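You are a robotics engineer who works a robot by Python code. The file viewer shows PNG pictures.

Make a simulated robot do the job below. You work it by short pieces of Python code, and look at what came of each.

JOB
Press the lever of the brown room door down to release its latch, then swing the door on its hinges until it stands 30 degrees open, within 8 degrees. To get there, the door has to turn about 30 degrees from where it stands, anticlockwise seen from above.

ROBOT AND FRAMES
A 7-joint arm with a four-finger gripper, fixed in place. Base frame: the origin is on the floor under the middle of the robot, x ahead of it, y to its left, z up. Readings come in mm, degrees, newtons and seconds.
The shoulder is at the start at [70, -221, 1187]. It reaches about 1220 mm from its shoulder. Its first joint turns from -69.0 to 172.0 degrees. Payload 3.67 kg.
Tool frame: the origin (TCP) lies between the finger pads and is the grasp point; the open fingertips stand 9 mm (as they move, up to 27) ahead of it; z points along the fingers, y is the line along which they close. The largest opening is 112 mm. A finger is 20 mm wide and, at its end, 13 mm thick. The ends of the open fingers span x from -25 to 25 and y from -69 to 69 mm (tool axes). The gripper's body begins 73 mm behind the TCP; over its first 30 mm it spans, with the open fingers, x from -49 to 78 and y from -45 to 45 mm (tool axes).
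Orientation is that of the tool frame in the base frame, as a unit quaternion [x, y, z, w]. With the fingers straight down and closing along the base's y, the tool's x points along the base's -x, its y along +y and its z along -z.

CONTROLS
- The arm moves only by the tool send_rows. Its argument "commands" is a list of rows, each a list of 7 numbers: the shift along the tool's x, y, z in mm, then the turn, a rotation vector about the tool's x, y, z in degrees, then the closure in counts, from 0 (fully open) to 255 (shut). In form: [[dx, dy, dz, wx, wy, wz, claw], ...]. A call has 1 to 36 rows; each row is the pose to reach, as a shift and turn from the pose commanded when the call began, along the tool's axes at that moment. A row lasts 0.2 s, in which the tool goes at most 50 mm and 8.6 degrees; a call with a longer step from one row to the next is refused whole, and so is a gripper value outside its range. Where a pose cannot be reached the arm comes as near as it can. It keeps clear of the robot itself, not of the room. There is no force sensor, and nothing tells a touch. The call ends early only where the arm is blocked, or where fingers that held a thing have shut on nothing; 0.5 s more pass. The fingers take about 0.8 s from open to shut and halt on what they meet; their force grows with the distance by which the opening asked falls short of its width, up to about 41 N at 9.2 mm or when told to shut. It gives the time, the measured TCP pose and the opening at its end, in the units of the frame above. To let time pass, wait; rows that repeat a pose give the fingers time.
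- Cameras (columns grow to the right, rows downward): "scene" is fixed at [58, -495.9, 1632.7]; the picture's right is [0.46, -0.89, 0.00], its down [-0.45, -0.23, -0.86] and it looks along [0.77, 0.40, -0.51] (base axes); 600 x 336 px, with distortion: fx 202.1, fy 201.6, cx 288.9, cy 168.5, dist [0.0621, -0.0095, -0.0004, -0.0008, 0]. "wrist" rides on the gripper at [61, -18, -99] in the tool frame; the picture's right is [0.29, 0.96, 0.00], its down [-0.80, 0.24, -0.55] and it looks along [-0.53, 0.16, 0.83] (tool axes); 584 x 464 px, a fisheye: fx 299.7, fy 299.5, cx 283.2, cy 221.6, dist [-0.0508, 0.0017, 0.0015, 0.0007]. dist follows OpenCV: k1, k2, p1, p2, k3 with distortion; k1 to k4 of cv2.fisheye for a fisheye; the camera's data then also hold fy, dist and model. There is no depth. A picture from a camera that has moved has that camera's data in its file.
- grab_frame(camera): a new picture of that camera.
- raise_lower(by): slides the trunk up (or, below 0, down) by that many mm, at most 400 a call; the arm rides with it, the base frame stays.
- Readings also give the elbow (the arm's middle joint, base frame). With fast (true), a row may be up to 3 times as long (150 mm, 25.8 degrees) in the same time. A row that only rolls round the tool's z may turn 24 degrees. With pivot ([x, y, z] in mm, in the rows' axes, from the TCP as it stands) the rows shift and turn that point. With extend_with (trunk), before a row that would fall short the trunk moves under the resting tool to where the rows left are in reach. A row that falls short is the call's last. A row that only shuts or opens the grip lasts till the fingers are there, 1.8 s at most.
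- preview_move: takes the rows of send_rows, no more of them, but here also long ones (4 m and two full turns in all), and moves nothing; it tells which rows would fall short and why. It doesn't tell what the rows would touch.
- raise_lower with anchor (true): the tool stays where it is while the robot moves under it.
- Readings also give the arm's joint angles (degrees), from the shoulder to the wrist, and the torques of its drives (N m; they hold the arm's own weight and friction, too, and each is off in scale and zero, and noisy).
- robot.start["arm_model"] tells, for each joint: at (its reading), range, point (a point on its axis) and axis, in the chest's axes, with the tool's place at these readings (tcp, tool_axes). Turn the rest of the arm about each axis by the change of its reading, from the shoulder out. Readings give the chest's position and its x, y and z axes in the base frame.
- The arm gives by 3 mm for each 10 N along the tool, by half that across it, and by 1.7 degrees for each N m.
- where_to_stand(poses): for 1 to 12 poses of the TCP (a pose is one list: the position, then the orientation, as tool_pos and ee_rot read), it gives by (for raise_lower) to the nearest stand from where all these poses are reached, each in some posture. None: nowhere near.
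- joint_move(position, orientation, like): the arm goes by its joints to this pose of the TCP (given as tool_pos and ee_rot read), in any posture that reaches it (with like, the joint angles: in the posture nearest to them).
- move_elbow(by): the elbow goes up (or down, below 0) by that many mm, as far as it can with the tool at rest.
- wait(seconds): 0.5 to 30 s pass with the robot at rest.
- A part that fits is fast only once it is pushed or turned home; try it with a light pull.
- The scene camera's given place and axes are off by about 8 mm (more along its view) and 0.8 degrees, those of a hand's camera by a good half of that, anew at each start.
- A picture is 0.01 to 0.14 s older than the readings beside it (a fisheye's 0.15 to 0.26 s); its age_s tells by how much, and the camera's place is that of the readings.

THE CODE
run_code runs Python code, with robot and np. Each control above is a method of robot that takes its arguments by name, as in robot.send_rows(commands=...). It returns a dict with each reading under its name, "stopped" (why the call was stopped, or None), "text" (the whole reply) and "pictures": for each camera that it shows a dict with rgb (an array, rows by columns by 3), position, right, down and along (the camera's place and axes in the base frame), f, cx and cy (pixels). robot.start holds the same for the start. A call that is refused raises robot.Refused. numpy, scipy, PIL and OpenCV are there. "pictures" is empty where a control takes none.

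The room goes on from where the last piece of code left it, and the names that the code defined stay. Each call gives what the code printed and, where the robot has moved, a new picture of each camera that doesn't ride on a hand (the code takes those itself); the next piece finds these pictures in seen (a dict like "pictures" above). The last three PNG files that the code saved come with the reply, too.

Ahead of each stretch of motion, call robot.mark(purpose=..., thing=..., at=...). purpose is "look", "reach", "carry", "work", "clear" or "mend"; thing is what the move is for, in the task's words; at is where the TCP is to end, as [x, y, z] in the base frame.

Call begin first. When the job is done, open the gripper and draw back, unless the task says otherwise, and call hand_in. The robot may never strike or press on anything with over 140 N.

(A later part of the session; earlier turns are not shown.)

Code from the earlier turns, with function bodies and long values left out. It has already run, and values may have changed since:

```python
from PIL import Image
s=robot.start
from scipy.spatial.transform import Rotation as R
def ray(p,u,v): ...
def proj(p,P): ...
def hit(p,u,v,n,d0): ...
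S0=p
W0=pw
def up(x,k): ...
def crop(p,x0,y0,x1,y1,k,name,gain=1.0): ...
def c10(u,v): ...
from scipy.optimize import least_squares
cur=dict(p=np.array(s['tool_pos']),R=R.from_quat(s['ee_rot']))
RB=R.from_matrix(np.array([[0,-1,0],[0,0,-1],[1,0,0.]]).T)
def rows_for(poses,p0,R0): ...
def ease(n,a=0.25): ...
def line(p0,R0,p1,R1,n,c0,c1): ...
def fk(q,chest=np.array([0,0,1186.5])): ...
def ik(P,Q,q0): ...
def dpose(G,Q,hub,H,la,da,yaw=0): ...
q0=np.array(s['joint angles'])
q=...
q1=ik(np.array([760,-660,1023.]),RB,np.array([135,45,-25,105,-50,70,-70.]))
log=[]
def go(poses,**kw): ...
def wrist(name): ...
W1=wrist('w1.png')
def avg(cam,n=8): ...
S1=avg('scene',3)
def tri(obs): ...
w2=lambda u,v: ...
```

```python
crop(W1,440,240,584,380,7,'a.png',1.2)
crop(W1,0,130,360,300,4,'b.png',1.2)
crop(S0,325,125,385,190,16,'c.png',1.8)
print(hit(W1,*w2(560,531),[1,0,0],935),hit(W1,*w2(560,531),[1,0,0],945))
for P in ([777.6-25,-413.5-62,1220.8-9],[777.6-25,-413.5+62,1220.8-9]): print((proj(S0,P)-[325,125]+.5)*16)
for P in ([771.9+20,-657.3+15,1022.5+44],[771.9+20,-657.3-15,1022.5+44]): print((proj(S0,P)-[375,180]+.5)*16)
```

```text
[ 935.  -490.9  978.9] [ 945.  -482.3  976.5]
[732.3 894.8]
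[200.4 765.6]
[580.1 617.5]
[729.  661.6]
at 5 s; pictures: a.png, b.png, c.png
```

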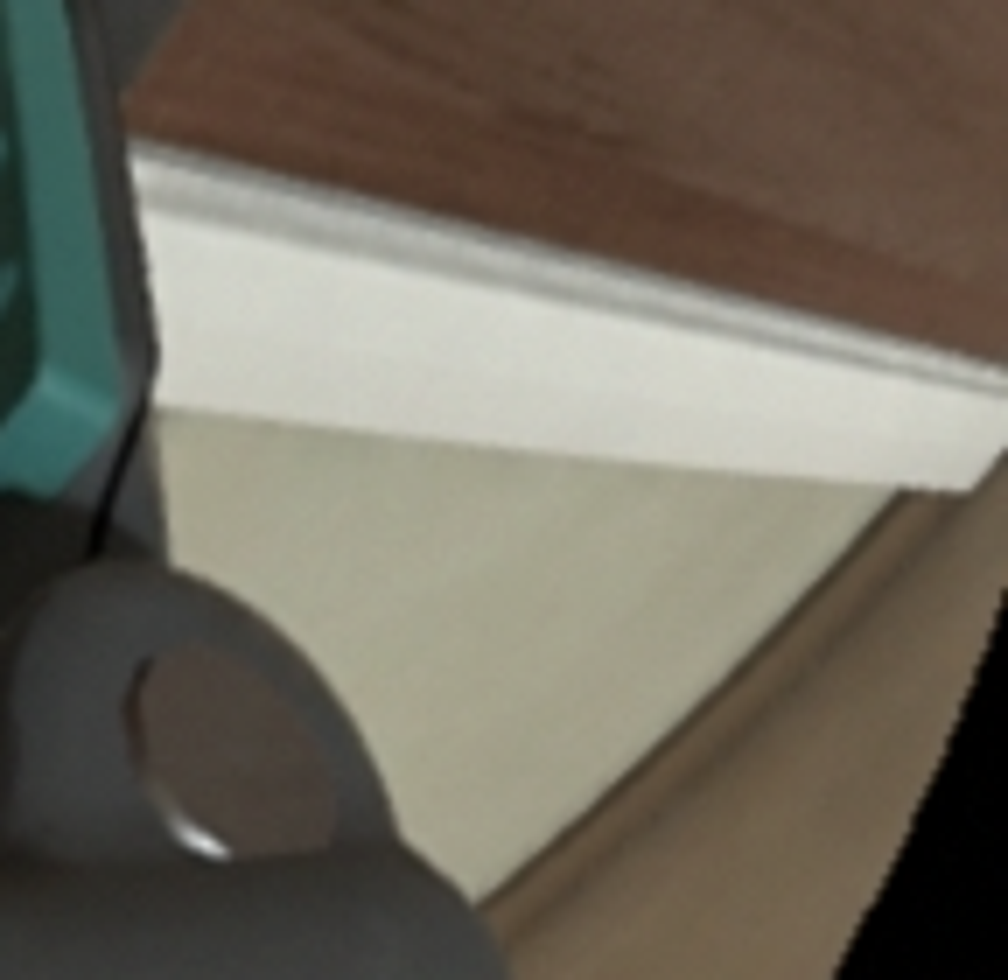

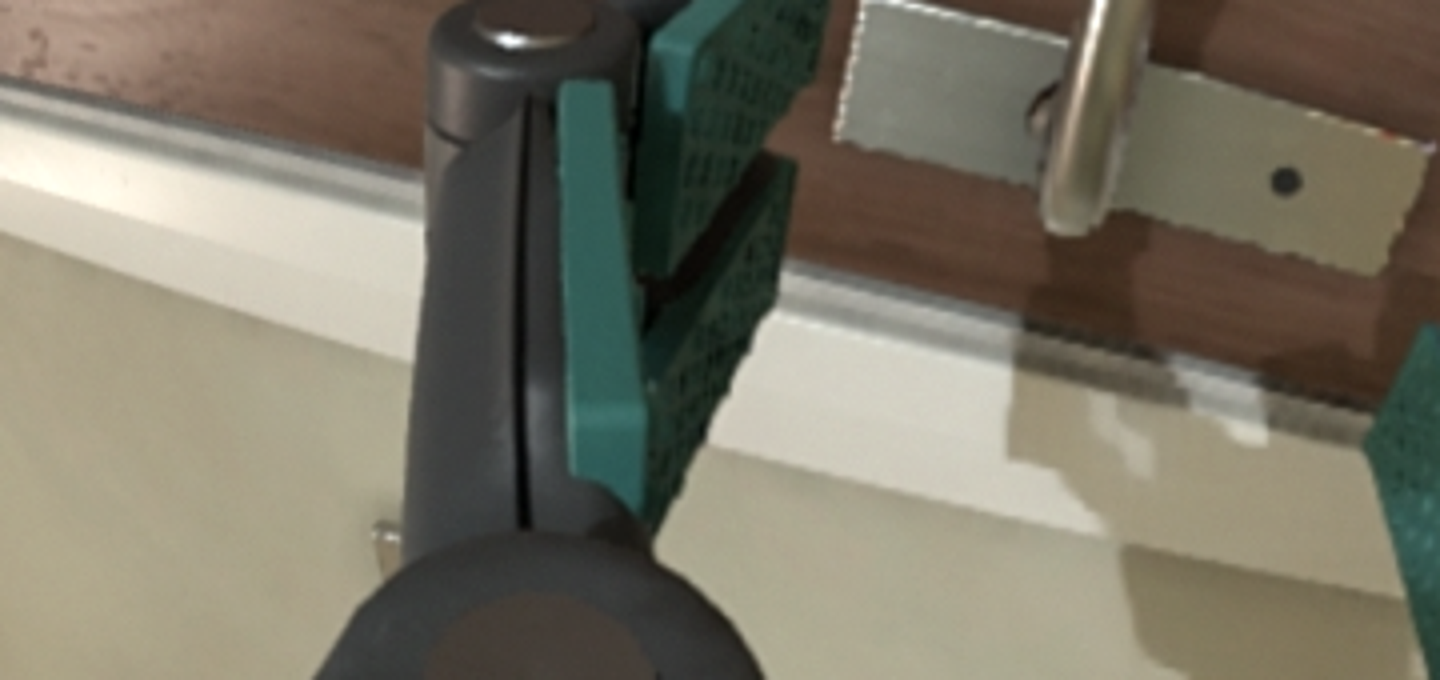

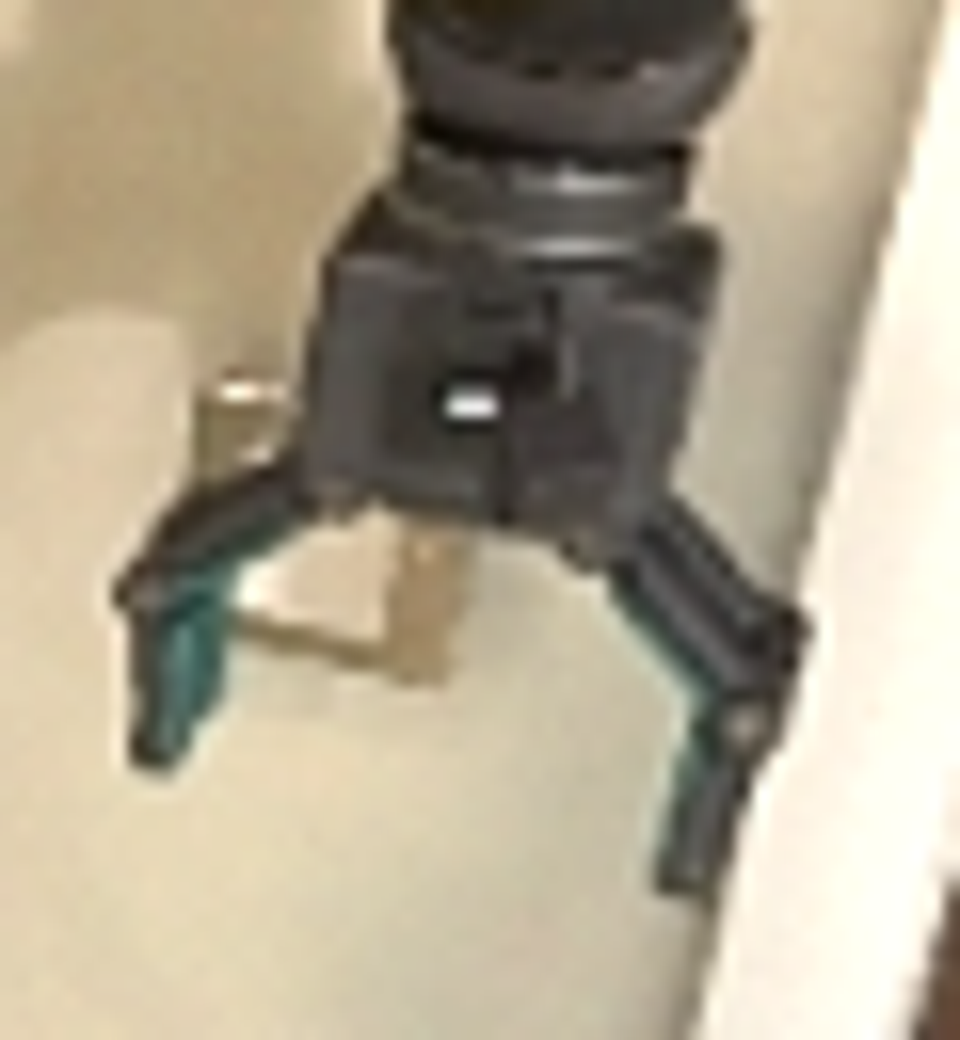

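```python
def adj(p,x):
    M=np.array([p['right'],p['down'],p['along']]).T
    M2=M@R.from_rotvec(x[3:6],degrees=True).as_matrix()
    o=dict(p);o['position']=p['position']+M@x[:3];o['right'],o['down'],o['along']=M2.T;return o
cc=lambda x0,y0,k:(lambda u,v:(x0+up(u,k),y0+up(v,k)))
a6=cc(195,35,6);s16=cc(325,125,16);s16b=cc(375,180,16);s12=cc(330,270,12);w06=cc(0,40,6);w17=cc(440,240,7);w14=cc(0,130,4);s3=cc(0,0,3)
cams=dict(S=S0,W0=W0,W1=W1)
pts={'pTL':[('S',c10(528,403)),('W1',a6(82,778))],'pTR':[('S',c10(635,426)),('W1',a6(128,560))],'pBL':[('S',c10(457,646)),('W1',a6(900,987))],'pBR':[('S',c10(548,674)),('W1',a6(980,795))],
'key':[('S',c10(520,607)),('W1',a6(759,843))],'tip':[('S',c10(857,679)),('W1',a6(713,105))],'mid':[('S',c10(703,632)),('W1',a6(525,495))],
'jL':[('S',s12(140,457)),('W0',w06(1537,288)),('W1',w17(972,491))],'jR':[('S',s12(218,492)),('W0',w06(1472,275))]}
known=[([752.6,-475.5,1211.8],s16(680,893)),([752.6,-351.5,1211.8],s16(152,770)),([791.9,-642.3,1066.5],s16b(528,598)),([791.9,-672.3,1066.5],s16b(672,638))]
vlines={'jL':[('W0',w2(340,535)),('W1',w14(710,446)),('W1',w14(1400,597)),('W1',w14(10,233)),('W1',w17(160,408)),('S',c10(378,0)),('S',c10(122,1100)),('S',s3(1250,0))],
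'jR':[('W0',w2(400,283)),('W0',w2(258,500)),('W1',w14(790,310)),('W1',w14(10,111)),('W1',w17(150,213))]}
def solve(pts,vlines,init=None):
    names=list(pts)
    x0=np.r_[np.zeros(12),np.concatenate([tri([(cams[c],*uv) for c,uv in pts[n]])[0] for n in names])]
    def f(x):
        C={k:adj(p,x[:6] if k[0]=='S' else x[6:12]) for k,p in cams.items()}
        P=dict(zip(names,x[12:].reshape(-1,3)));res=[x[:3]/[5,5,9],x[3:6]/.5,x[6:9]/3,x[9:12]/.3]
        for n in names:
            for c,uv in pts[n]: res.append((proj(C[c],P[n])-uv)/(0.6 if n not in('mid','tip','bend') else 1.0))
        for Q,uv in known: res.append((proj(C['S'],Q)-uv)/1.0)
        for n,o in vlines.items():
            for c,uv in o:
                d=ray(C[c],*uv);e=P[n]-C[c]['position'];nn=np.array([-e[1],e[0],0]);nn/=np.linalg.norm(nn);res.append([d@nn*C[c]['f']/0.8])
        res.append([P['jL'][2],P['jR'][2],P['jL'][0]/3-P['jR'][0]/3])
        res.append([P['pTL'][0]-P['pBL'][0],P['pTR'][0]-P['pBR'][0],P['pTL'][1]-P['pBL'][1],P['pTR'][1]-P['pBR'][1],P['pTL'][0]-P['pTR'][0],P['key'][0]-P['pTR'][0]])
        return np.concatenate(res)
    o=least_squares(f,x0);sd=np.sqrt(np.diag(np.linalg.inv(o.jac.T@o.jac)))
    print('cost',o.cost,len(o.fun),np.round(o.x[:12],2).tolist())
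    for i,n in enumerate(names):print(n,o.x[12+3*i:15+3*i],sd[12+3*i:15+3*i])
    print(o.fun)
    return o.x,dict(zip(names,o.x[12:].reshape(-1,3)))
x,P=solve(pts,vlines)
```

```text
cost 10.129118306030225 80 [2.69, 2.1, -3.47, 0.36, 0.57, 0.31, -1.6, 3.8, 0.95, -0.53, 0.18, 0.16]
pTL [ 943.7 -583.2 1081.1] [3.5 1.9 1.6]
pTR [ 943.5 -622.8 1081.1] [3.5 1.7 1.6]
pBL [ 943.8 -583.5  934.6] [3.6 1.9 2.4]
pBR [ 943.5 -622.8  935.5] [3.6 1.7 2.5]
key [ 943.5 -602.8  968.6] [3.6 1.8 2.2]
tip [ 885.9 -716.8 1020.7] [8.5 1.9 2.2]
mid [ 883.1 -663.6 1027.5] [6.9 2.2 1.9]
jL [ 936.6 -480.9   -0.1] [2.2 1.4 1. ]
jR [ 940.2 -531.6   -0. ] [2.1 1.6 1. ]
[ 0.5  0.4 -0.4  0.7  1.1  0.6 -0.5  1.3  0.3 -1.8  0.6  0.5  1.  -0.2
  0.1  0.1 -0.1  0.1 -0.  -0.   0.2 -0.2 -0.   0.3  0.2 -0.6  0.1  0.1
 -0.  -0.4  0.1 -0.  -0.7  0.1 -0.  -0.1  0.3 -0.2  0.   0.1 -0.6 -0.3
  1.   0.2 -0.8  0.2  0.6  0.2  0.2  0.5 -0.2  0.3 -0.   0.2 -0.5  0.8
 -0.3  1.   0.4  0.5 -0.2 -0.1  0.5 -0.  -0.4  0.1 -0.2  0.6 -0.2 -1.
  0.5 -0.1 -0.  -1.2 -0.2  0.1  0.3 -0.   0.1 -0.1]
at 5 s; pictures: none, as the robot has not moved
```

```python
robot.mark(purpose='reach',thing='lever of the brown room door',at=[858,-663,1025.5])
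r=go(line(cur['p'],cur['R'],[858,-663,1025.5],RB,6,80,105))
W2=wrist('w2.png')
print({a:b for a,b in W2.items() if a!='rgb'})
```

```text
t: 6.7
tool_pos: [857.7, -659.9, 1025.9]
ee_rot: [-0.498, 0.5, -0.498, 0.503]
gripper_width: 66.6
joint angles: [118.5, 15.0, -37.4, 94.4, -28.6, 80.0, -54.7]
joint torques: [42.98, -19.15, -4.17, -7.79, 0.83, 2.08, 0.0]
elbow: [520.2, -378.7, 1398.3]
joints allow a turn about the tool's z of: [290.0, -220.0]
trunk travel left (down, up): [-635.0, 205.0]
chest position: [0.1, -0.2, 1186.6]
chest axes: [[1.0, -0.0001, -0.0002], [0.0001, 1.0, 0.0007], [0.0002, -0.0007, 1.0]]
stopped None
err [-0.3  3.1  0.4] [ 0.4 -0.2  0.2]
{'position': array([ 759.8, -721.9, 1043.2]), 'right': array([ 0. , -0.3, -1. ]), 'down': array([-0.6,  0.8, -0.2]), 'along': array([ 0.8,  0.5, -0.2]), 'f': 299.7, 'cx': 283.2, 'cy': 221.6, 'fy': 299.5, 'dist': array([-0.1,  0. ,  0. ,  0. ]), 'model': 'fisheye', 'age_s': 0.184}
at 7 s; pictures: scene, w2.png
```

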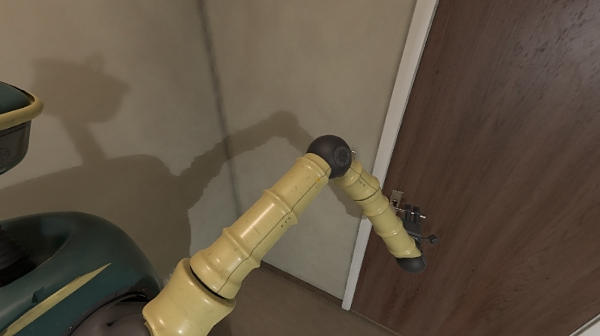

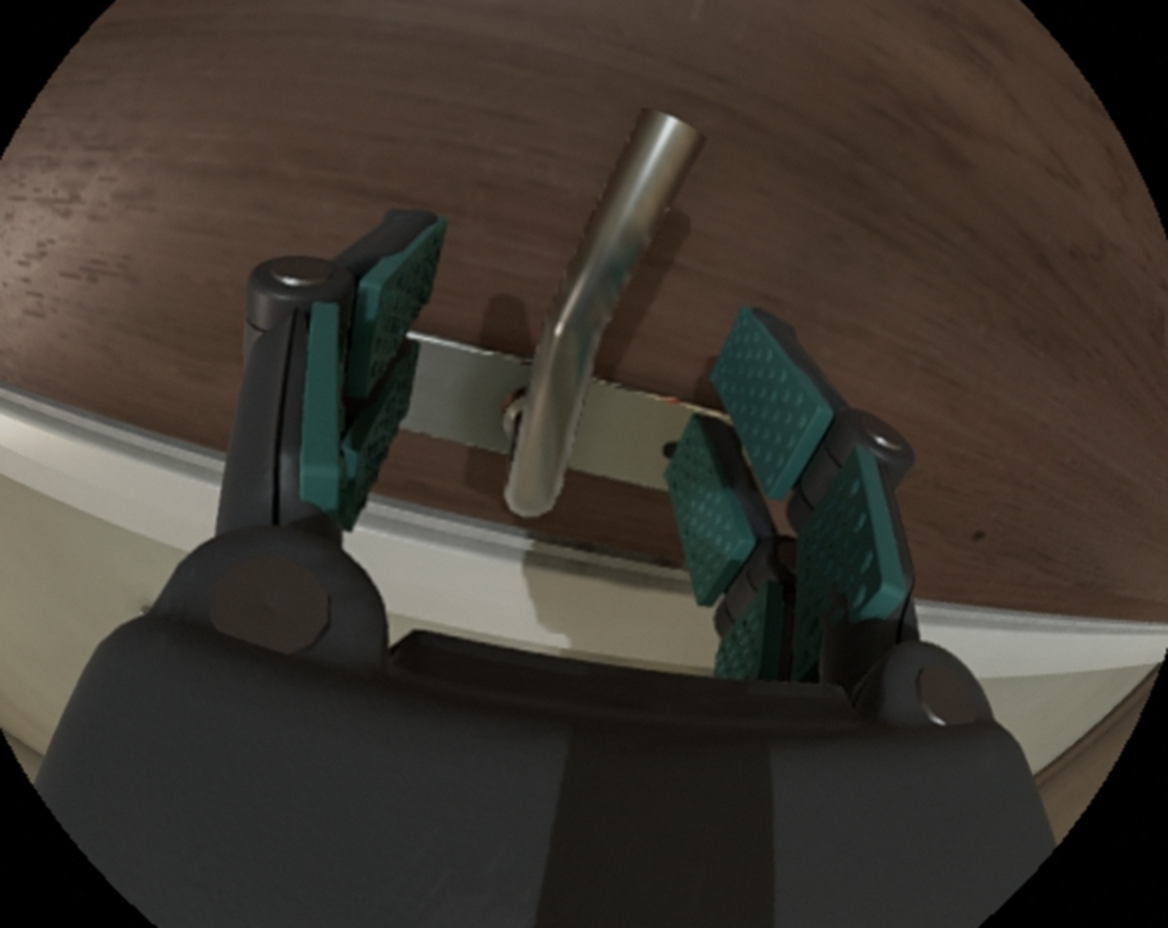

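```python
cams['W2']=W2
crop(W2,190,45,380,275,5,'a.png',1.5)
pts2=dict(pts)
pts2['key']=pts['key']+[('W2',w2(673,451))]
pts2['tip']=pts['tip']+[('W2',w2(672,122))]
pts2['mid']=pts['mid']+[('W2',w2(575,333))]
pts2['bend']=[('W1',a6(442,875)),('W2',w2(531,493))]
vl=dict(vlines);vl['jL']=vlines['jL']+[('W2',w2(390,613)),('W2',w2(700,665)),('W2',w2(10,479)),('W2',w2(1000,680))]
x,P=solve(pts2,vl)
C={k:adj(p,x[:6] if k[0]=='S' else x[6:12]) for k,p in cams.items()}
for X in(885,890,895,900):
    print(X,'W1',[hit(C['W1'],*a6(*uv),[1,0,0],X) for uv in[(442,875),(660,90),(772,135)]],'W2',[hit(C['W2'],*w2(*uv),[1,0,0],X) for uv in[(531,493),(641,109),(704,140)]])
for X in(945,950,955):
    print('hinge edge',hit(C['S'],540+up(700,16),290+up(545,16),[1,0,0],X),[hit(C['W0'],up(u,6),40+up(v,6),[1,0,0],X) for u,v in[(560,158),(400,203),(10,350)]])
    print('free edge',hit(C['W2'],*w2(450,517),[1,0,0],X),hit(C['W1'],*w2(450,402),[1,0,0],X))
print([hit(C['W0'],*w06(*uv),[0,0,1],0) for uv in[(1440,290),(1000,200),(600,160),(562,140),(518,136)]])
print([hit(C['S'],*s12(*uv),[0,0,1],0) for uv in[(260,480),(830,780)]])
```

```text
cost 19.76142083234981 94 [3.23, 1.38, -4.41, 0.31, 0.47, 0.27, -2.48, 6.0, -0.62, -0.38, 0.28, 0.2]
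pTL [ 943.8 -581.8 1081.7] [3.  1.7 1.5]
pTR [ 943.8 -621.7 1081.6] [3.  1.6 1.6]
pBL [ 944.  -582.1  933.9] [3.1 1.7 2. ]
pBR [ 943.8 -621.7  934.8] [3.1 1.6 2. ]
key [ 944.  -602.2  967.4] [3.  1.8 1.9]
tip [ 887.9 -717.2 1020.5] [7.  1.7 2. ]
mid [ 887.2 -662.2 1026.2] [4.5 2.  1.7]
jL [ 935.  -480.6   -0.2] [2.1 1.4 1. ]
jR [ 938.6 -530.9   -0. ] [2.  1.5 1. ]
bend [ 902.4 -600.2 1021.3] [4.7 3.1 1.7]
[ 0.6  0.3 -0.5  0.6  0.9  0.5 -0.8  2.  -0.2 -1.3  0.9  0.7  0.8 -0.4
  0.1  0.  -0.2 -0.1  0.  -0.1 -0.  -0.2 -0.   0.2  0.  -0.6  0.1  0.
 -0.  -0.2  1.6 -0.9 -1.2  0.7 -0.4 -0.   0.4 -1.1 -0.3  0.6  0.  -0.5
  1.8 -0.4 -1.1  0.2 -0.6 -0.2  0.8  0.5 -1.2 -0.   0.6  0.3  0.1  0.9
  0.5  0.  -0.4 -0.  -0.   0.3  0.2  0.2 -0.3  0.9 -0.2  1.1  0.3  0.7
  0.1 -0.   0.6  0.1 -0.3  0.3 -0.1 -1.7  0.2  1.3 -0.3  0.7 -0.2 -1.1
  0.5 -0.2 -0.  -1.2 -0.1  0.1  0.3  0.  -0.   0.1]
885 W1 [array([ 885. , -608.6, 1023.4]), array([ 885. , -716.1, 1027.3]), array([ 885. , -714.9, 1013.1])] W2 [array([ 885. , -614.2, 1023.8]), array([ 885. , -718.1, 1028.1]), array([ 885. , -716.2, 1013.2])]
890 W1 [array([ 890. , -606.1, 1022.9]), array([ 890. , -716.1, 1026.9]), array([ 890. , -715. , 1012.4])] W2 [array([ 890. , -610.2, 1023. ]), array([ 890. , -718.1, 1027.5]), array([ 890. , -716.1, 1011.9])]
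895 W1 [array([ 895. , -603.7, 1022.4]), array([ 895. , -716.2, 1026.5]), array([ 895. , -715. , 1011.7])] W2 [array([ 895. , -606.2, 1022.2]), array([ 895. , -718.2, 1026.9]), array([ 895. , -716.1, 1010.7])]
900 W1 [array([ 900. , -601.3, 1022. ]), array([ 900. , -716.3, 1026.1]), array([ 900., -715., 1011.])] W2 [array([ 900. , -602.2, 1021.4]), array([ 900. , -718.2, 1026.2]), array([ 900. , -716.1, 1009.5])]
hinge edge [  945.  -1313.8   696.4] [array([  945. , -1305.1,    46.3]), array([  945. , -1303.1,   269.5]), array([  945. , -1297.7,   669.3])]
free edge [ 945.  -543.6 1044.2] [ 945.  -543.4 1056.8]
hinge edge [  950.  -1318.4   691.1] [array([  950. , -1324.8,    17.5]), array([  950. , -1322.7,   245.7]), array([  950. , -1317.2,   654.6])]
free edge [ 950.  -539.  1044.2] [ 950.  -540.3 1057.1]
hinge edge [  955.  -1323.    685.9] [array([  955. , -1344.4,   -11.3]), array([  955. , -1342.3,   222. ]), array([  955. , -1336.7,   639.8])]
free edge [ 955.  -534.5 1044.2] [ 955.  -537.2 1057.3]
[array([ 953.4, -551.8,    0. ]), array([ 949.2, -906.2,    0. ]), array([  952.5, -1291.9,     0. ]), array([  937. , -1337.4,     0. ]), array([  935.3, -1388.8,     0. ])]
[array([ 956.7, -549.5,    0. ]), array([ 955.4, -851. ,    0. ])]
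at 7 s; pictures: a.png
```

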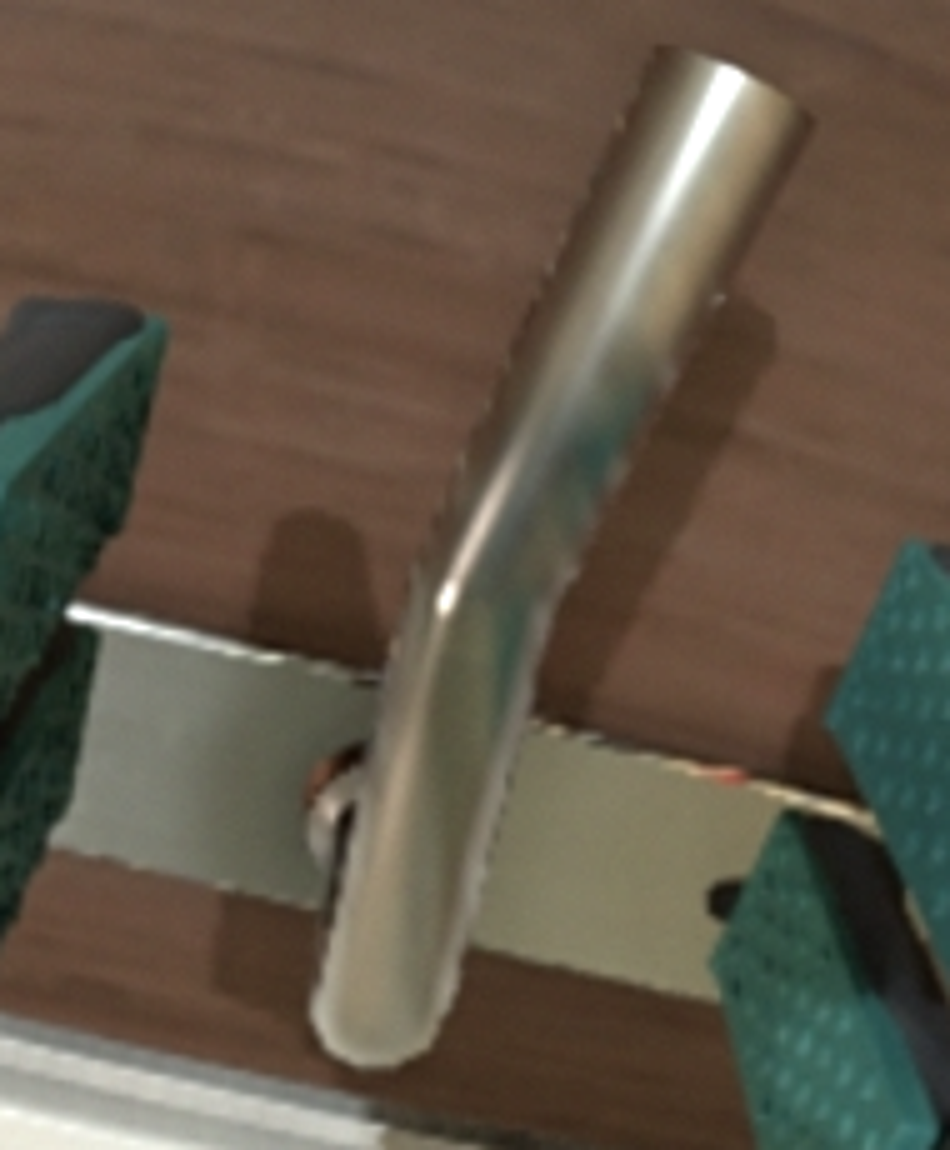

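```python
Rt0=R.from_quat(s['ee_rot']);pt0=np.array(s['tool_pos'])
fing=[([25,-56,9],(322,213)),([5,-56,9],(311,303)),([-5,-56,9],(305,348)),([25,56,9],(849,366)),([5,56,9],(809,437)),([-5,56,9],(790,471)),([-25,56,9],(752,530))]
Wt=dict(W0);Wt['position']=np.array([61,-18,-99.])
for k in('right','down','along'):Wt[k]=Rt0.inv().apply(W0[k])
print(Rt0.inv().apply(W0['position']-pt0),R.from_quat(log[0]['ee_rot']).inv().apply(W1['position']-log[0]['tool_pos']),R.from_quat(log[1]['ee_rot']).inv().apply(W2['position']-log[1]['tool_pos']))
for Q,uv in fing: print(Q,uv,(proj(Wt,Q)+.5)*2,(proj(adj(Wt,x[6:12]),Q)+.5)*2)
o=least_squares(lambda y:np.r_[y[:3]/3,y[3:]/.3,np.concatenate([(proj(adj(Wt,y),Q)-w2(*uv))/1.5 for Q,uv in fing])],np.zeros(6))
print(np.round(o.x,2).tolist(),o.fun)
xw=o.x
for X in(885,890,895,900):
    print(X,'W1',[hit(adj(W1,xw),*a6(*uv),[1,0,0],X) for uv in[(442,875),(525,495),(713,110)]],'W2',[hit(adj(W2,xw),*w2(*uv),[1,0,0],X) for uv in[(531,493),(575,333),(672,124)]])
print([hit(adj(W1,xw),*a6(759,843),[1,0,0],X) for X in(940,945,950)],[hit(adj(W2,xw),*w2(672,451),[1,0,0],X) for X in(940,945,950)])
for l in log: print(fk(l['joint angles'])[0],l['tool_pos'])
```

```text
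[  60.   -16.4 -100.3] [ 60.7 -20.  -99.3] [ 61.6 -18.  -98. ]
[25, -56, 9] (322, 213) [324.1 236. ] [336.1 205. ]
[5, -56, 9] (311, 303) [312.3 326.7] [322.4 295.7]
[-5, -56, 9] (305, 348) [308.5 368.1] [317.6 337.7]
[25, 56, 9] (849, 366) [840.1 382.8] [844.1 352.3]
[5, 56, 9] (809, 437) [800.6 454.4] [805.9 424.2]
[-5, 56, 9] (790, 471) [781.4 487.1] [787.2 457.5]
[-25, 56, 9] (752, 530) [744.9 546.1] [751.2 518.1]
[-0.79, 3.5, 3.25, -0.15, -0.03, 0.01] [-0.3  1.2  1.1 -0.5 -0.1  0.   0.4 -0.4 -0.2  0.7  0.4 -0.  -0.1 -0.8
 -0.1  0.1 -0.3  0.1 -0.1  0.8]
885 W1 [array([ 885. , -611.8, 1023.7]), array([ 885. , -664.1, 1027.8]), array([ 885. , -716.4, 1021. ])] W2 [array([ 885. , -618.8, 1023.9]), array([ 885., -666., 1026.]), array([ 885. , -717.8, 1021. ])]
890 W1 [array([ 890. , -609.4, 1023.3]), array([ 890. , -662.9, 1027.5]), array([ 890. , -716.5, 1020.6])] W2 [array([ 890. , -614.8, 1023.2]), array([ 890. , -664. , 1025.4]), array([ 890. , -717.8, 1020.1])]
895 W1 [array([ 895. , -607. , 1022.9]), array([ 895. , -661.7, 1027.2]), array([ 895. , -716.6, 1020.1])] W2 [array([ 895. , -610.9, 1022.4]), array([ 895. , -661.9, 1024.7]), array([ 895. , -717.8, 1019.3])]
900 W1 [array([ 900. , -604.6, 1022.5]), array([ 900. , -660.6, 1026.9]), array([ 900. , -716.7, 1019.6])] W2 [array([ 900. , -606.9, 1021.7]), array([ 900. , -659.9, 1024. ]), array([ 900. , -717.8, 1018.4])]
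[array([ 940., -606.,  971.]), array([ 945. , -604. ,  969.7]), array([ 950. , -602. ,  968.4])] [array([ 940. , -609.1,  970.9]), array([ 945. , -606. ,  968.9]), array([ 950. , -603. ,  966.9])]
[ 771.1 -655.6 1023.7] [771.9, -657.3, 1022.5]
[ 857.2 -659.1 1026.2] [857.7, -659.9, 1025.9]
at 7 s; pictures: none, as the robot has not moved
```

```python
cur['p']=cur['p']+[0,2.8,0]
G=np.array([895,-661,1024.5])
robot.mark(purpose='reach',thing='lever of the brown room door',at=G.tolist())
r=go(line(cur['p'],cur['R'],G,RB,4,105,165)+[(G,RB,255)])
W3=wrist('w3.png')
```

```text
t: 8.9
tool_pos: [896.1, -662.1, 1022.0]
ee_rot: [-0.494, 0.508, -0.492, 0.506]
gripper_width: 17.4
joint angles: [116.8, 15.0, -35.9, 89.2, -27.7, 75.9, -52.6]
joint torques: [49.62, -19.4, -5.23, -11.03, 1.24, 4.61, -0.75]
elbow: [527.6, -379.0, 1384.0]
joints allow a turn about the tool's z of: [290.0, -220.0]
trunk travel left (down, up): [-635.0, 205.0]
chest position: [1.7, -1.2, 1186.7]
chest axes: [[1.0, 0.0, -0.0007], [0.0, 1.0, 0.0011], [0.0007, -0.0011, 1.0]]
stopped None
err [ 1.1 -1.1 -2.5] [ 1.6  0.2 -0. ]
at 9 s; pictures: scene, w3.png
```

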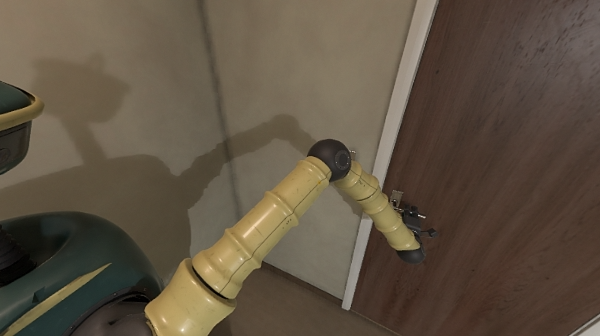

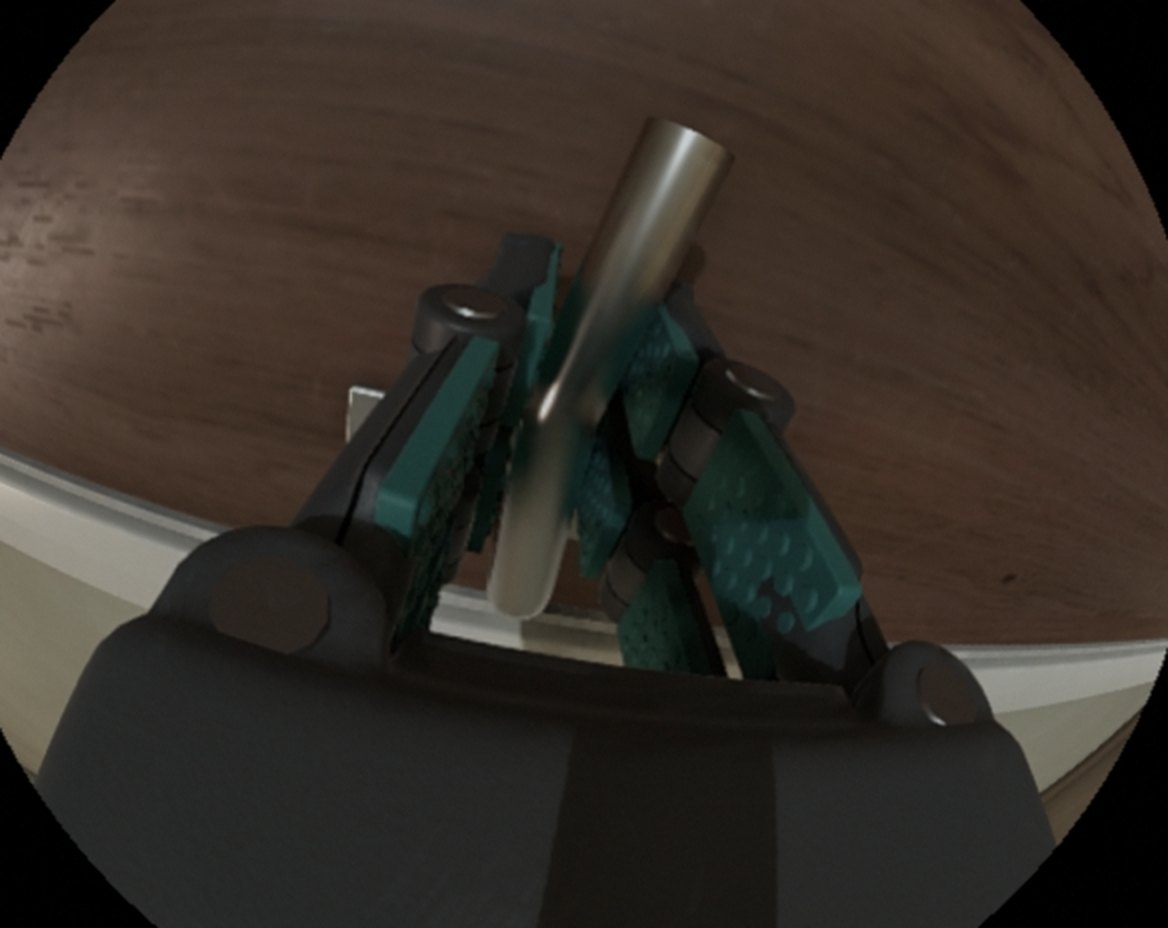

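```python
def wfix(p,l,y):
    Rt=R.from_quat(l['ee_rot']);o=dict(p)
    o['position']=(p['position']+np.array(l['tool_pos'])+Rt.apply([61,-18,-99]))/2
    return adj(o,y)
for y in (xw,x[6:12],np.zeros(6)):
    A=[wfix(p,l,y) for p,l in zip((W1,W2,W3),log)]
    print('bend',tri([(A[0],*a6(442,875)),(A[1],*w2(531,493)),(A[2],*w2(519,590))]))
    print('mid',tri([(A[0],*a6(525,495)),(A[1],*w2(575,333)),(A[2],*w2(563,412))]))
    print('tipT',tri([(A[0],*a6(660,90)),(A[1],*w2(641,109)),(A[2],*w2(647,118))]))
    print('tipB',tri([(A[0],*a6(772,135)),(A[1],*w2(705,140)),(A[2],*w2(734,157))]))
    print('pTR',tri([(A[0],*a6(128,560)),(A[2],*w2(351,388))]))
    print('knot',tri([(A[1],*w2(978,536)),(A[2],*w2(1009,578))]))
print(np.array(log[2]['joint torques'])-log[1]['joint torques'])
def wrench(l,l0):
    q=np.array(l['joint angles']);J=np.zeros((6,7));p0,R0,_=fk(q)
    for i in range(7):
        dq=q.copy();dq[i]+=.01;p1,R1,_=fk(dq);J[:3,i]=(p1-p0)/1000/np.radians(.01);J[3:,i]=(R1*R0.inv()).as_rotvec()/np.radians(.01)
    return np.linalg.lstsq(J.T,np.array(l['joint torques'])-l0['joint torques'],rcond=None)[0]
print(wrench(log[2],log[1]))
```

```text
bend (array([ 901.1, -604.6, 1021.3]), [array([ 0.3, -0.2]), array([-0.,  1.]), array([-0.4, -0.7])])
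mid (array([ 892.7, -662.6, 1025.4]), [array([1.3, 0.2]), array([-0.8, -0.6]), array([-1.4,  0.5])])
tipT (array([ 901.7, -718. , 1025.5]), [array([ 0.2, -0.8]), array([0.5, 1.6]), array([-1.1, -0.3])])
tipB (array([ 889.6, -716.4, 1012.1]), [array([ 0.2, -0.5]), array([0. , 0.6]), array([-0.4,  0.3])])
pTR (array([ 949.7, -622.3, 1081. ]), [array([0.2, 0.2]), array([-0.4, -0.2])])
knot (array([ 948.2, -600.5,  776.9]), [array([-0.4,  0.3]), array([ 0.4, -0.3])])
bend (array([ 896.8, -603.3, 1021.6]), [array([-0.3, -0.3]), array([0.1, 1.1]), array([ 0.4, -0.7])])
mid (array([ 889.3, -661.2, 1025.8]), [array([0.7, 0.2]), array([-0.7, -0.5]), array([-0.4,  0.4])])
tipT (array([ 910.1, -717.3, 1024.5]), [array([ 0.2, -0.9]), array([0.4, 1.5]), array([-0.9, -0.2])])
tipB (array([ 890.6, -715.6, 1011.4]), [array([ 0.2, -0.6]), array([0. , 0.7]), array([-0.5,  0.4])])
pTR (array([ 944.8, -621.5, 1081. ]), [array([-0.2, -0.1]), array([0.3, 0.2])])
knot (array([ 942.3, -599.2,  775.8]), [array([-0.4,  0.3]), array([ 0.4, -0.3])])
bend (array([ 900.1, -610.2, 1021.9]), [array([ 0.3, -0.2]), array([0., 1.]), array([-0.5, -0.7])])
mid (array([ 891.2, -668.1, 1026.1]), [array([1.3, 0.2]), array([-0.7, -0.6]), array([-1.6,  0.5])])
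tipT (array([ 898.3, -723.1, 1026.4]), [array([ 0.1, -0.7]), array([0.7, 1.5]), array([-1. , -0.6])])
tipB (array([ 887.7, -721.5, 1013. ]), [array([ 0.1, -0.3]), array([0.1, 0.6]), array([-0.4, -0. ])])
pTR (array([ 948.5, -627.9, 1081.4]), [array([0.3, 0.3]), array([-0.5, -0.3])])
knot (array([ 947.2, -606.2,  778.3]), [array([-0.4,  0.3]), array([ 0.4, -0.3])])
[ 6.6 -0.2 -1.1 -3.2  0.4  2.5 -0.8]
[-2.8 -0.9  6.6 -0.2 -1.3  1.1]
at 9 s; pictures: none, as the robot has not moved
```

```python
hub=np.array([945,-604,1020.7]);H=np.array([945,-1322,0.]);G=np.array([895,-661,1023.5])
poses=[(*dpose(G,RB,hub,H,32*e,0),255) for e in ease(7)]
robot.mark(purpose='work',thing='lever of the brown room door',at=poses[-1][0].tolist())
r=go(poses)
W4=wrist('w4.png');print(wrench(r,log[1]))
```

```text
t: 10.6
tool_pos: [897.3, -654.0, 993.9]
ee_rot: [-0.344, 0.619, -0.345, 0.616]
gripper_width: 17.0
joint angles: [118.9, 22.3, -26.9, 88.7, -32.5, 72.5, -31.8]
joint torques: [42.46, -22.2, 1.31, -8.8, 0.06, 3.95, 0.14]
elbow: [499.5, -429.8, 1388.7]
joints allow a turn about the tool's z of: [250.0, -250.0]
trunk travel left (down, up): [-635.0, 205.0]
chest position: [1.4, -1.2, 1186.3]
chest axes: [[1.0, -0.0002, -0.0004], [0.0002, 1.0, 0.001], [0.0004, -0.001, 1.0]]
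stopped None
err [ 2.3 -0.2  1. ] [-0.3  0.2 -0.2]
[ 4.2  4.1 -5.1  0.5 -2.7  0.6]
at 11 s; pictures: scene, w4.png
```

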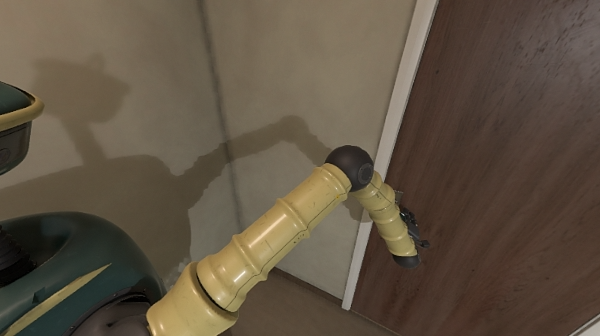

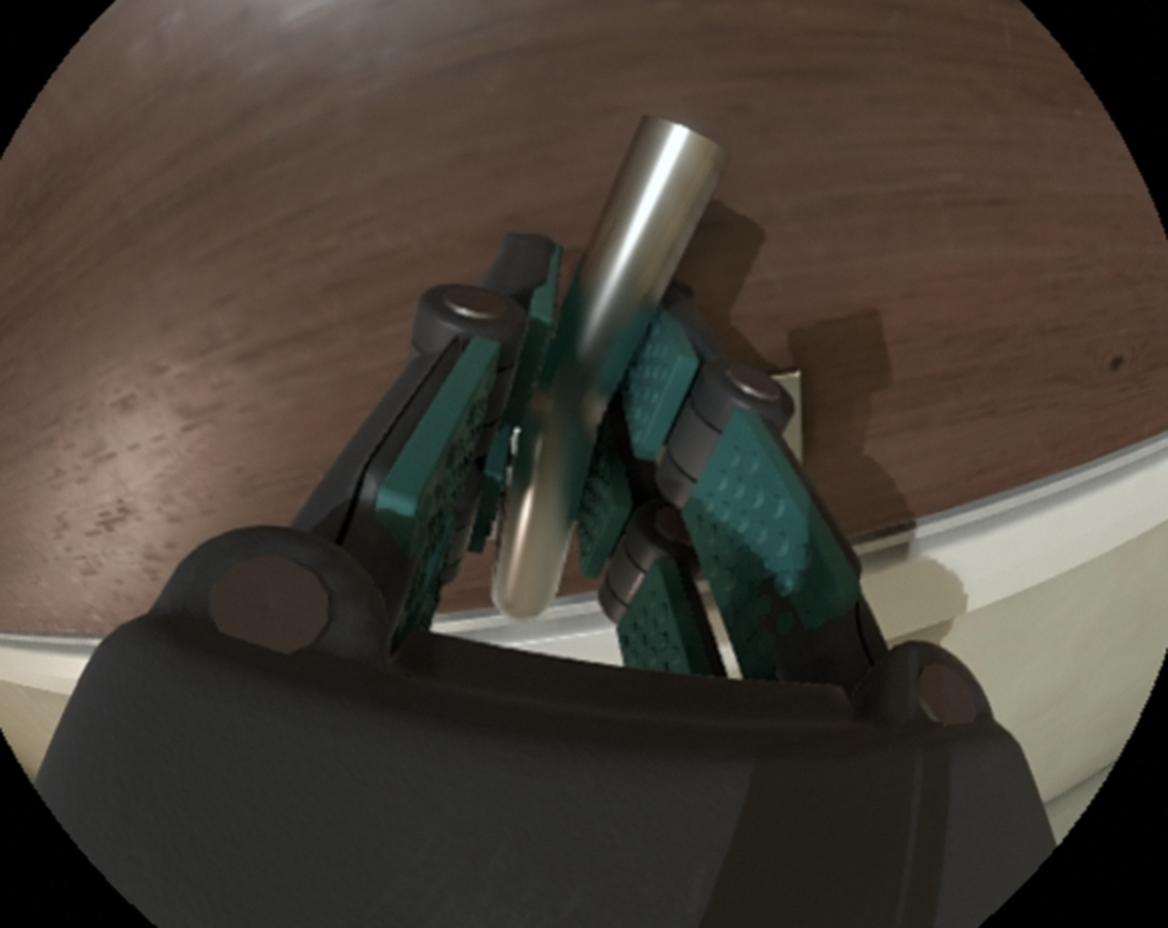

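```python
poses=[(*dpose(G,RB,hub,H,a,0),255) for a in (35,38.5,41)]
robot.mark(purpose='work',thing='lever of the brown room door',at=poses[-1][0].tolist())
r=go(poses)
W5=wrist('w5.png');print(wrench(r,log[1]))
```

```text
t: 11.5
tool_pos: [895.6, -651.3, 984.8]
ee_rot: [-0.293, 0.644, -0.295, 0.642]
gripper_width: 17.0
joint angles: [119.4, 24.3, -24.3, 88.9, -33.7, 71.5, -25.6]
joint torques: [42.67, -24.15, 3.37, -7.82, -0.14, 3.58, 0.13]
elbow: [494.8, -449.7, 1384.0]
joints allow a turn about the tool's z of: [240.0, -250.0]
trunk travel left (down, up): [-635.0, 205.0]
chest position: [1.4, -1.4, 1186.2]
chest axes: [[1.0, 0.0, -0.0004], [0.0, 1.0, 0.0013], [0.0004, -0.0013, 1.0]]
stopped None
err [ 0.6 -2.4 -0.6] [-0.1  0.1 -0.2]
[ 4.7  8.6 -4.6  0.6 -2.3 -0.4]
at 12 s; pictures: scene, w5.png
```

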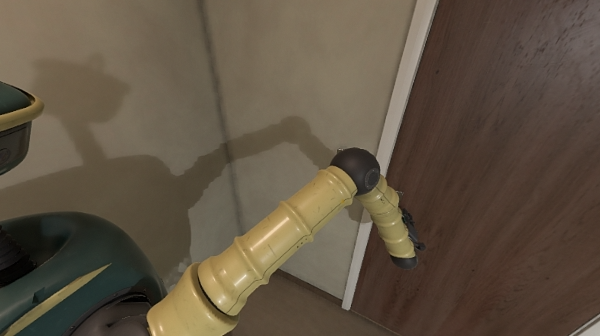

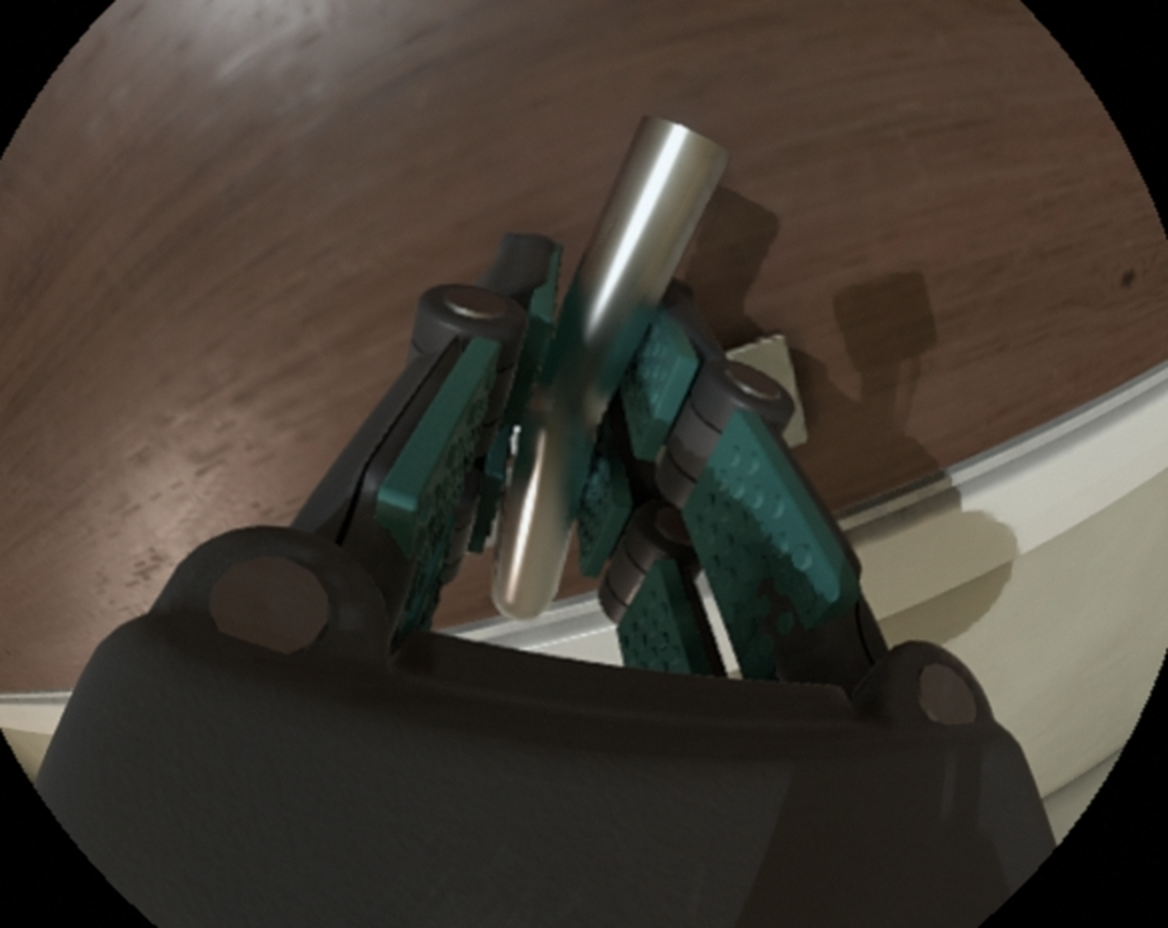

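```python
poses=[(*dpose(G,RB,hub,H,a,0),255) for a in (44,47)]
robot.mark(purpose='work',thing='lever of the brown room door',at=poses[-1][0].tolist())
r=go(poses)
W6=wrist('w6.png');print(wrench(r,log[1]))
```

```text
t: 12.3
tool_pos: [896.1, -648.5, 983.9]
ee_rot: [-0.269, 0.653, -0.274, 0.653]
gripper_width: 18.4
joint angles: [119.6, 25.2, -23.1, 88.9, -34.1, 71.2, -22.9]
joint torques: [37.16, -27.14, 7.3, -4.65, -1.35, 1.7, 1.66]
elbow: [489.6, -456.6, 1385.6]
joints allow a turn about the tool's z of: [240.0, -260.0]
trunk travel left (down, up): [-635.0, 205.0]
chest position: [-0.3, -1.7, 1186.0]
chest axes: [[1.0, -0.0006, 0.0003], [0.0006, 1.0, 0.0012], [-0.0003, -0.0012, 1.0]]
stopped None
err [ 1.1 -3.6  3. ] [-2.2 -0.1 -0.4]
[ 10.5  12.8 -11.2   1.9  -1.2  -0.4]
at 12 s; pictures: scene, w6.png
```

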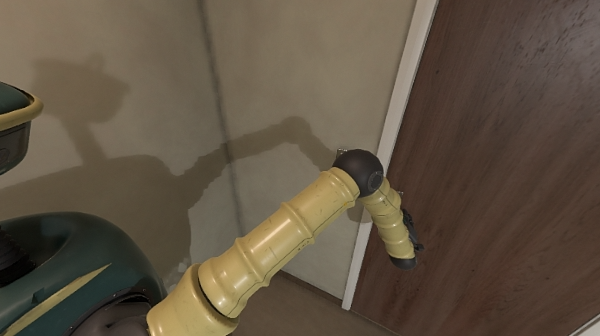

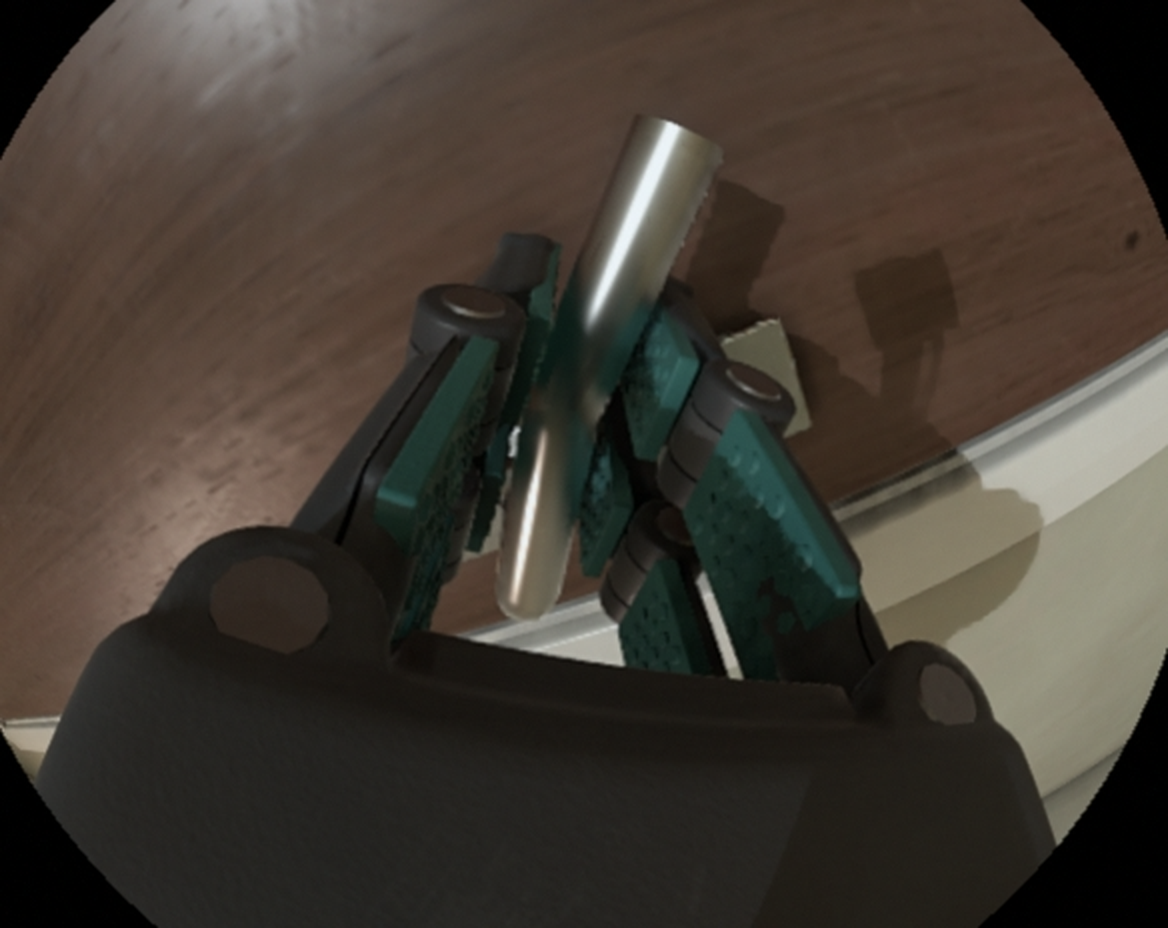

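```python
poses=[(*dpose(G,RB,hub,H,a,d),255) for a,d in ((45,.25),(44,.7),(43.5,1.3))]
robot.mark(purpose='work',thing='brown room door',at=poses[-1][0].tolist())
r=go(poses)
W7=wrist('w7.png');print(wrench(r,log[1]))
```

```text
t: 13.2
tool_pos: [879.2, -649.7, 984.2]
ee_rot: [-0.289, 0.645, -0.277, 0.651]
gripper_width: 17.2
joint angles: [120.1, 25.4, -24.7, 90.4, -36.0, 73.3, -24.0]
joint torques: [41.05, -27.06, 4.67, -7.94, -0.47, 3.5, 0.8]
elbow: [486.7, -458.6, 1389.6]
joints allow a turn about the tool's z of: [240.0, -260.0]
trunk travel left (down, up): [-635.0, 205.0]
chest position: [-0.1, -1.9, 1185.8]
chest axes: [[1.0, 0.0002, 0.0001], [-0.0002, 1.0, 0.0014], [-0.0001, -0.0014, 1.0]]
stopped None
err [-0.5 -1.1  0.7] [-0.7 -0.1 -0.2]
[ 9.4 10.1 -7.   0.6 -2.  -0.1]
at 13 s; pictures: scene, w7.png
```

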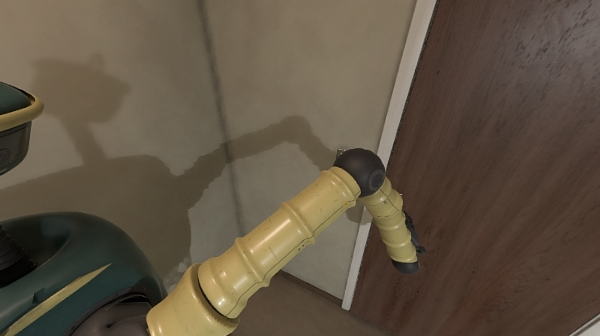

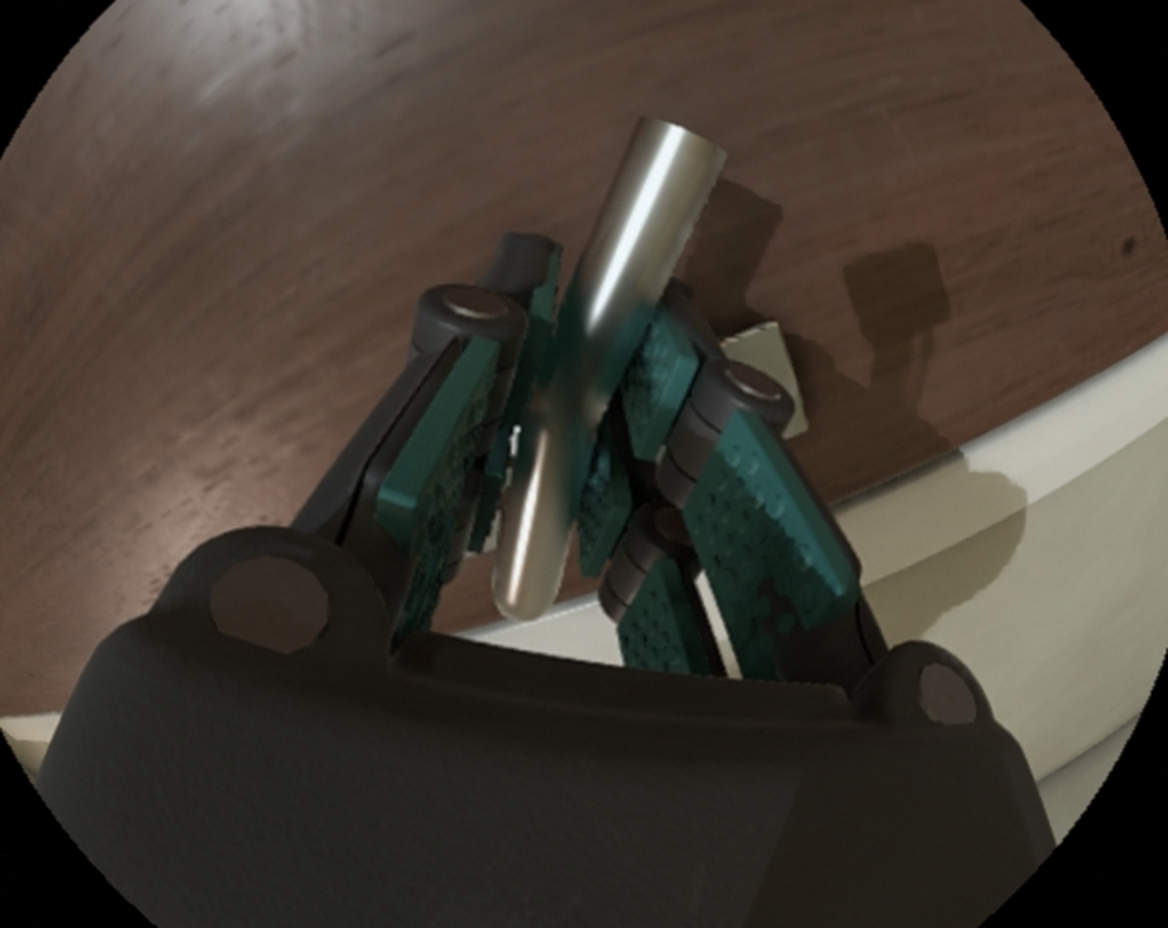

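```python
def lev(d):
    t=np.clip((d-5)/(26-5),0,1);return (43.5-1.5*np.clip((d-1.3)/2,0,1))*(1-t*t*(3-2*t))+1.0*t*t*(3-2*t)
full=[(*dpose(G,RB,hub,H,lev(d),d),255) for d in np.linspace(2,30,20)]+[(*dpose(G-[b,0,0],RB,hub,H,1,30),100) for b in(30,60,90,120)]
pv=robot.preview_move(commands=rows_for(full,cur['p'],cur['R']));print(pv['text'])
if pv['text'].startswith('every row'):
    poses=[(*dpose(G,RB,hub,H,lev(d),d),255) for d in 1.3+(18-1.3)*ease(12)]
    robot.mark(purpose='work',thing='brown room door',at=poses[-1][0].tolist())
    r=go(poses)
    W8=wrist('w8.png');print(wrench(r,log[1]))
```

```text
every row is in reach
t: 16.0
tool_pos: [692.6, -708.6, 1010.1]
ee_rot: [-0.515, 0.484, -0.339, 0.621]
gripper_width: 16.5
joint angles: [122.3, 29.1, -44.4, 97.6, -57.3, 100.0, -44.1]
joint torques: [33.76, -27.85, -2.02, -5.69, 0.0, 2.9, 0.05]
elbow: [455.6, -494.3, 1397.4]
joints allow a turn about the tool's z of: [220.0, -140.0]
trunk travel left (down, up): [-635.0, 205.0]
chest position: [-0.0, -1.8, 1187.3]
chest axes: [[1.0, 0.0002, -0.0003], [-0.0002, 1.0, 0.0011], [0.0003, -0.0011, 1.0]]
stopped None
err [-0.3 -0.8  0.8] [0.3 0.  0.1]
[ 4.1 11.4 -8.9 -2.6  1.7  0.6]
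at 16 s; pictures: scene, w8.png
```

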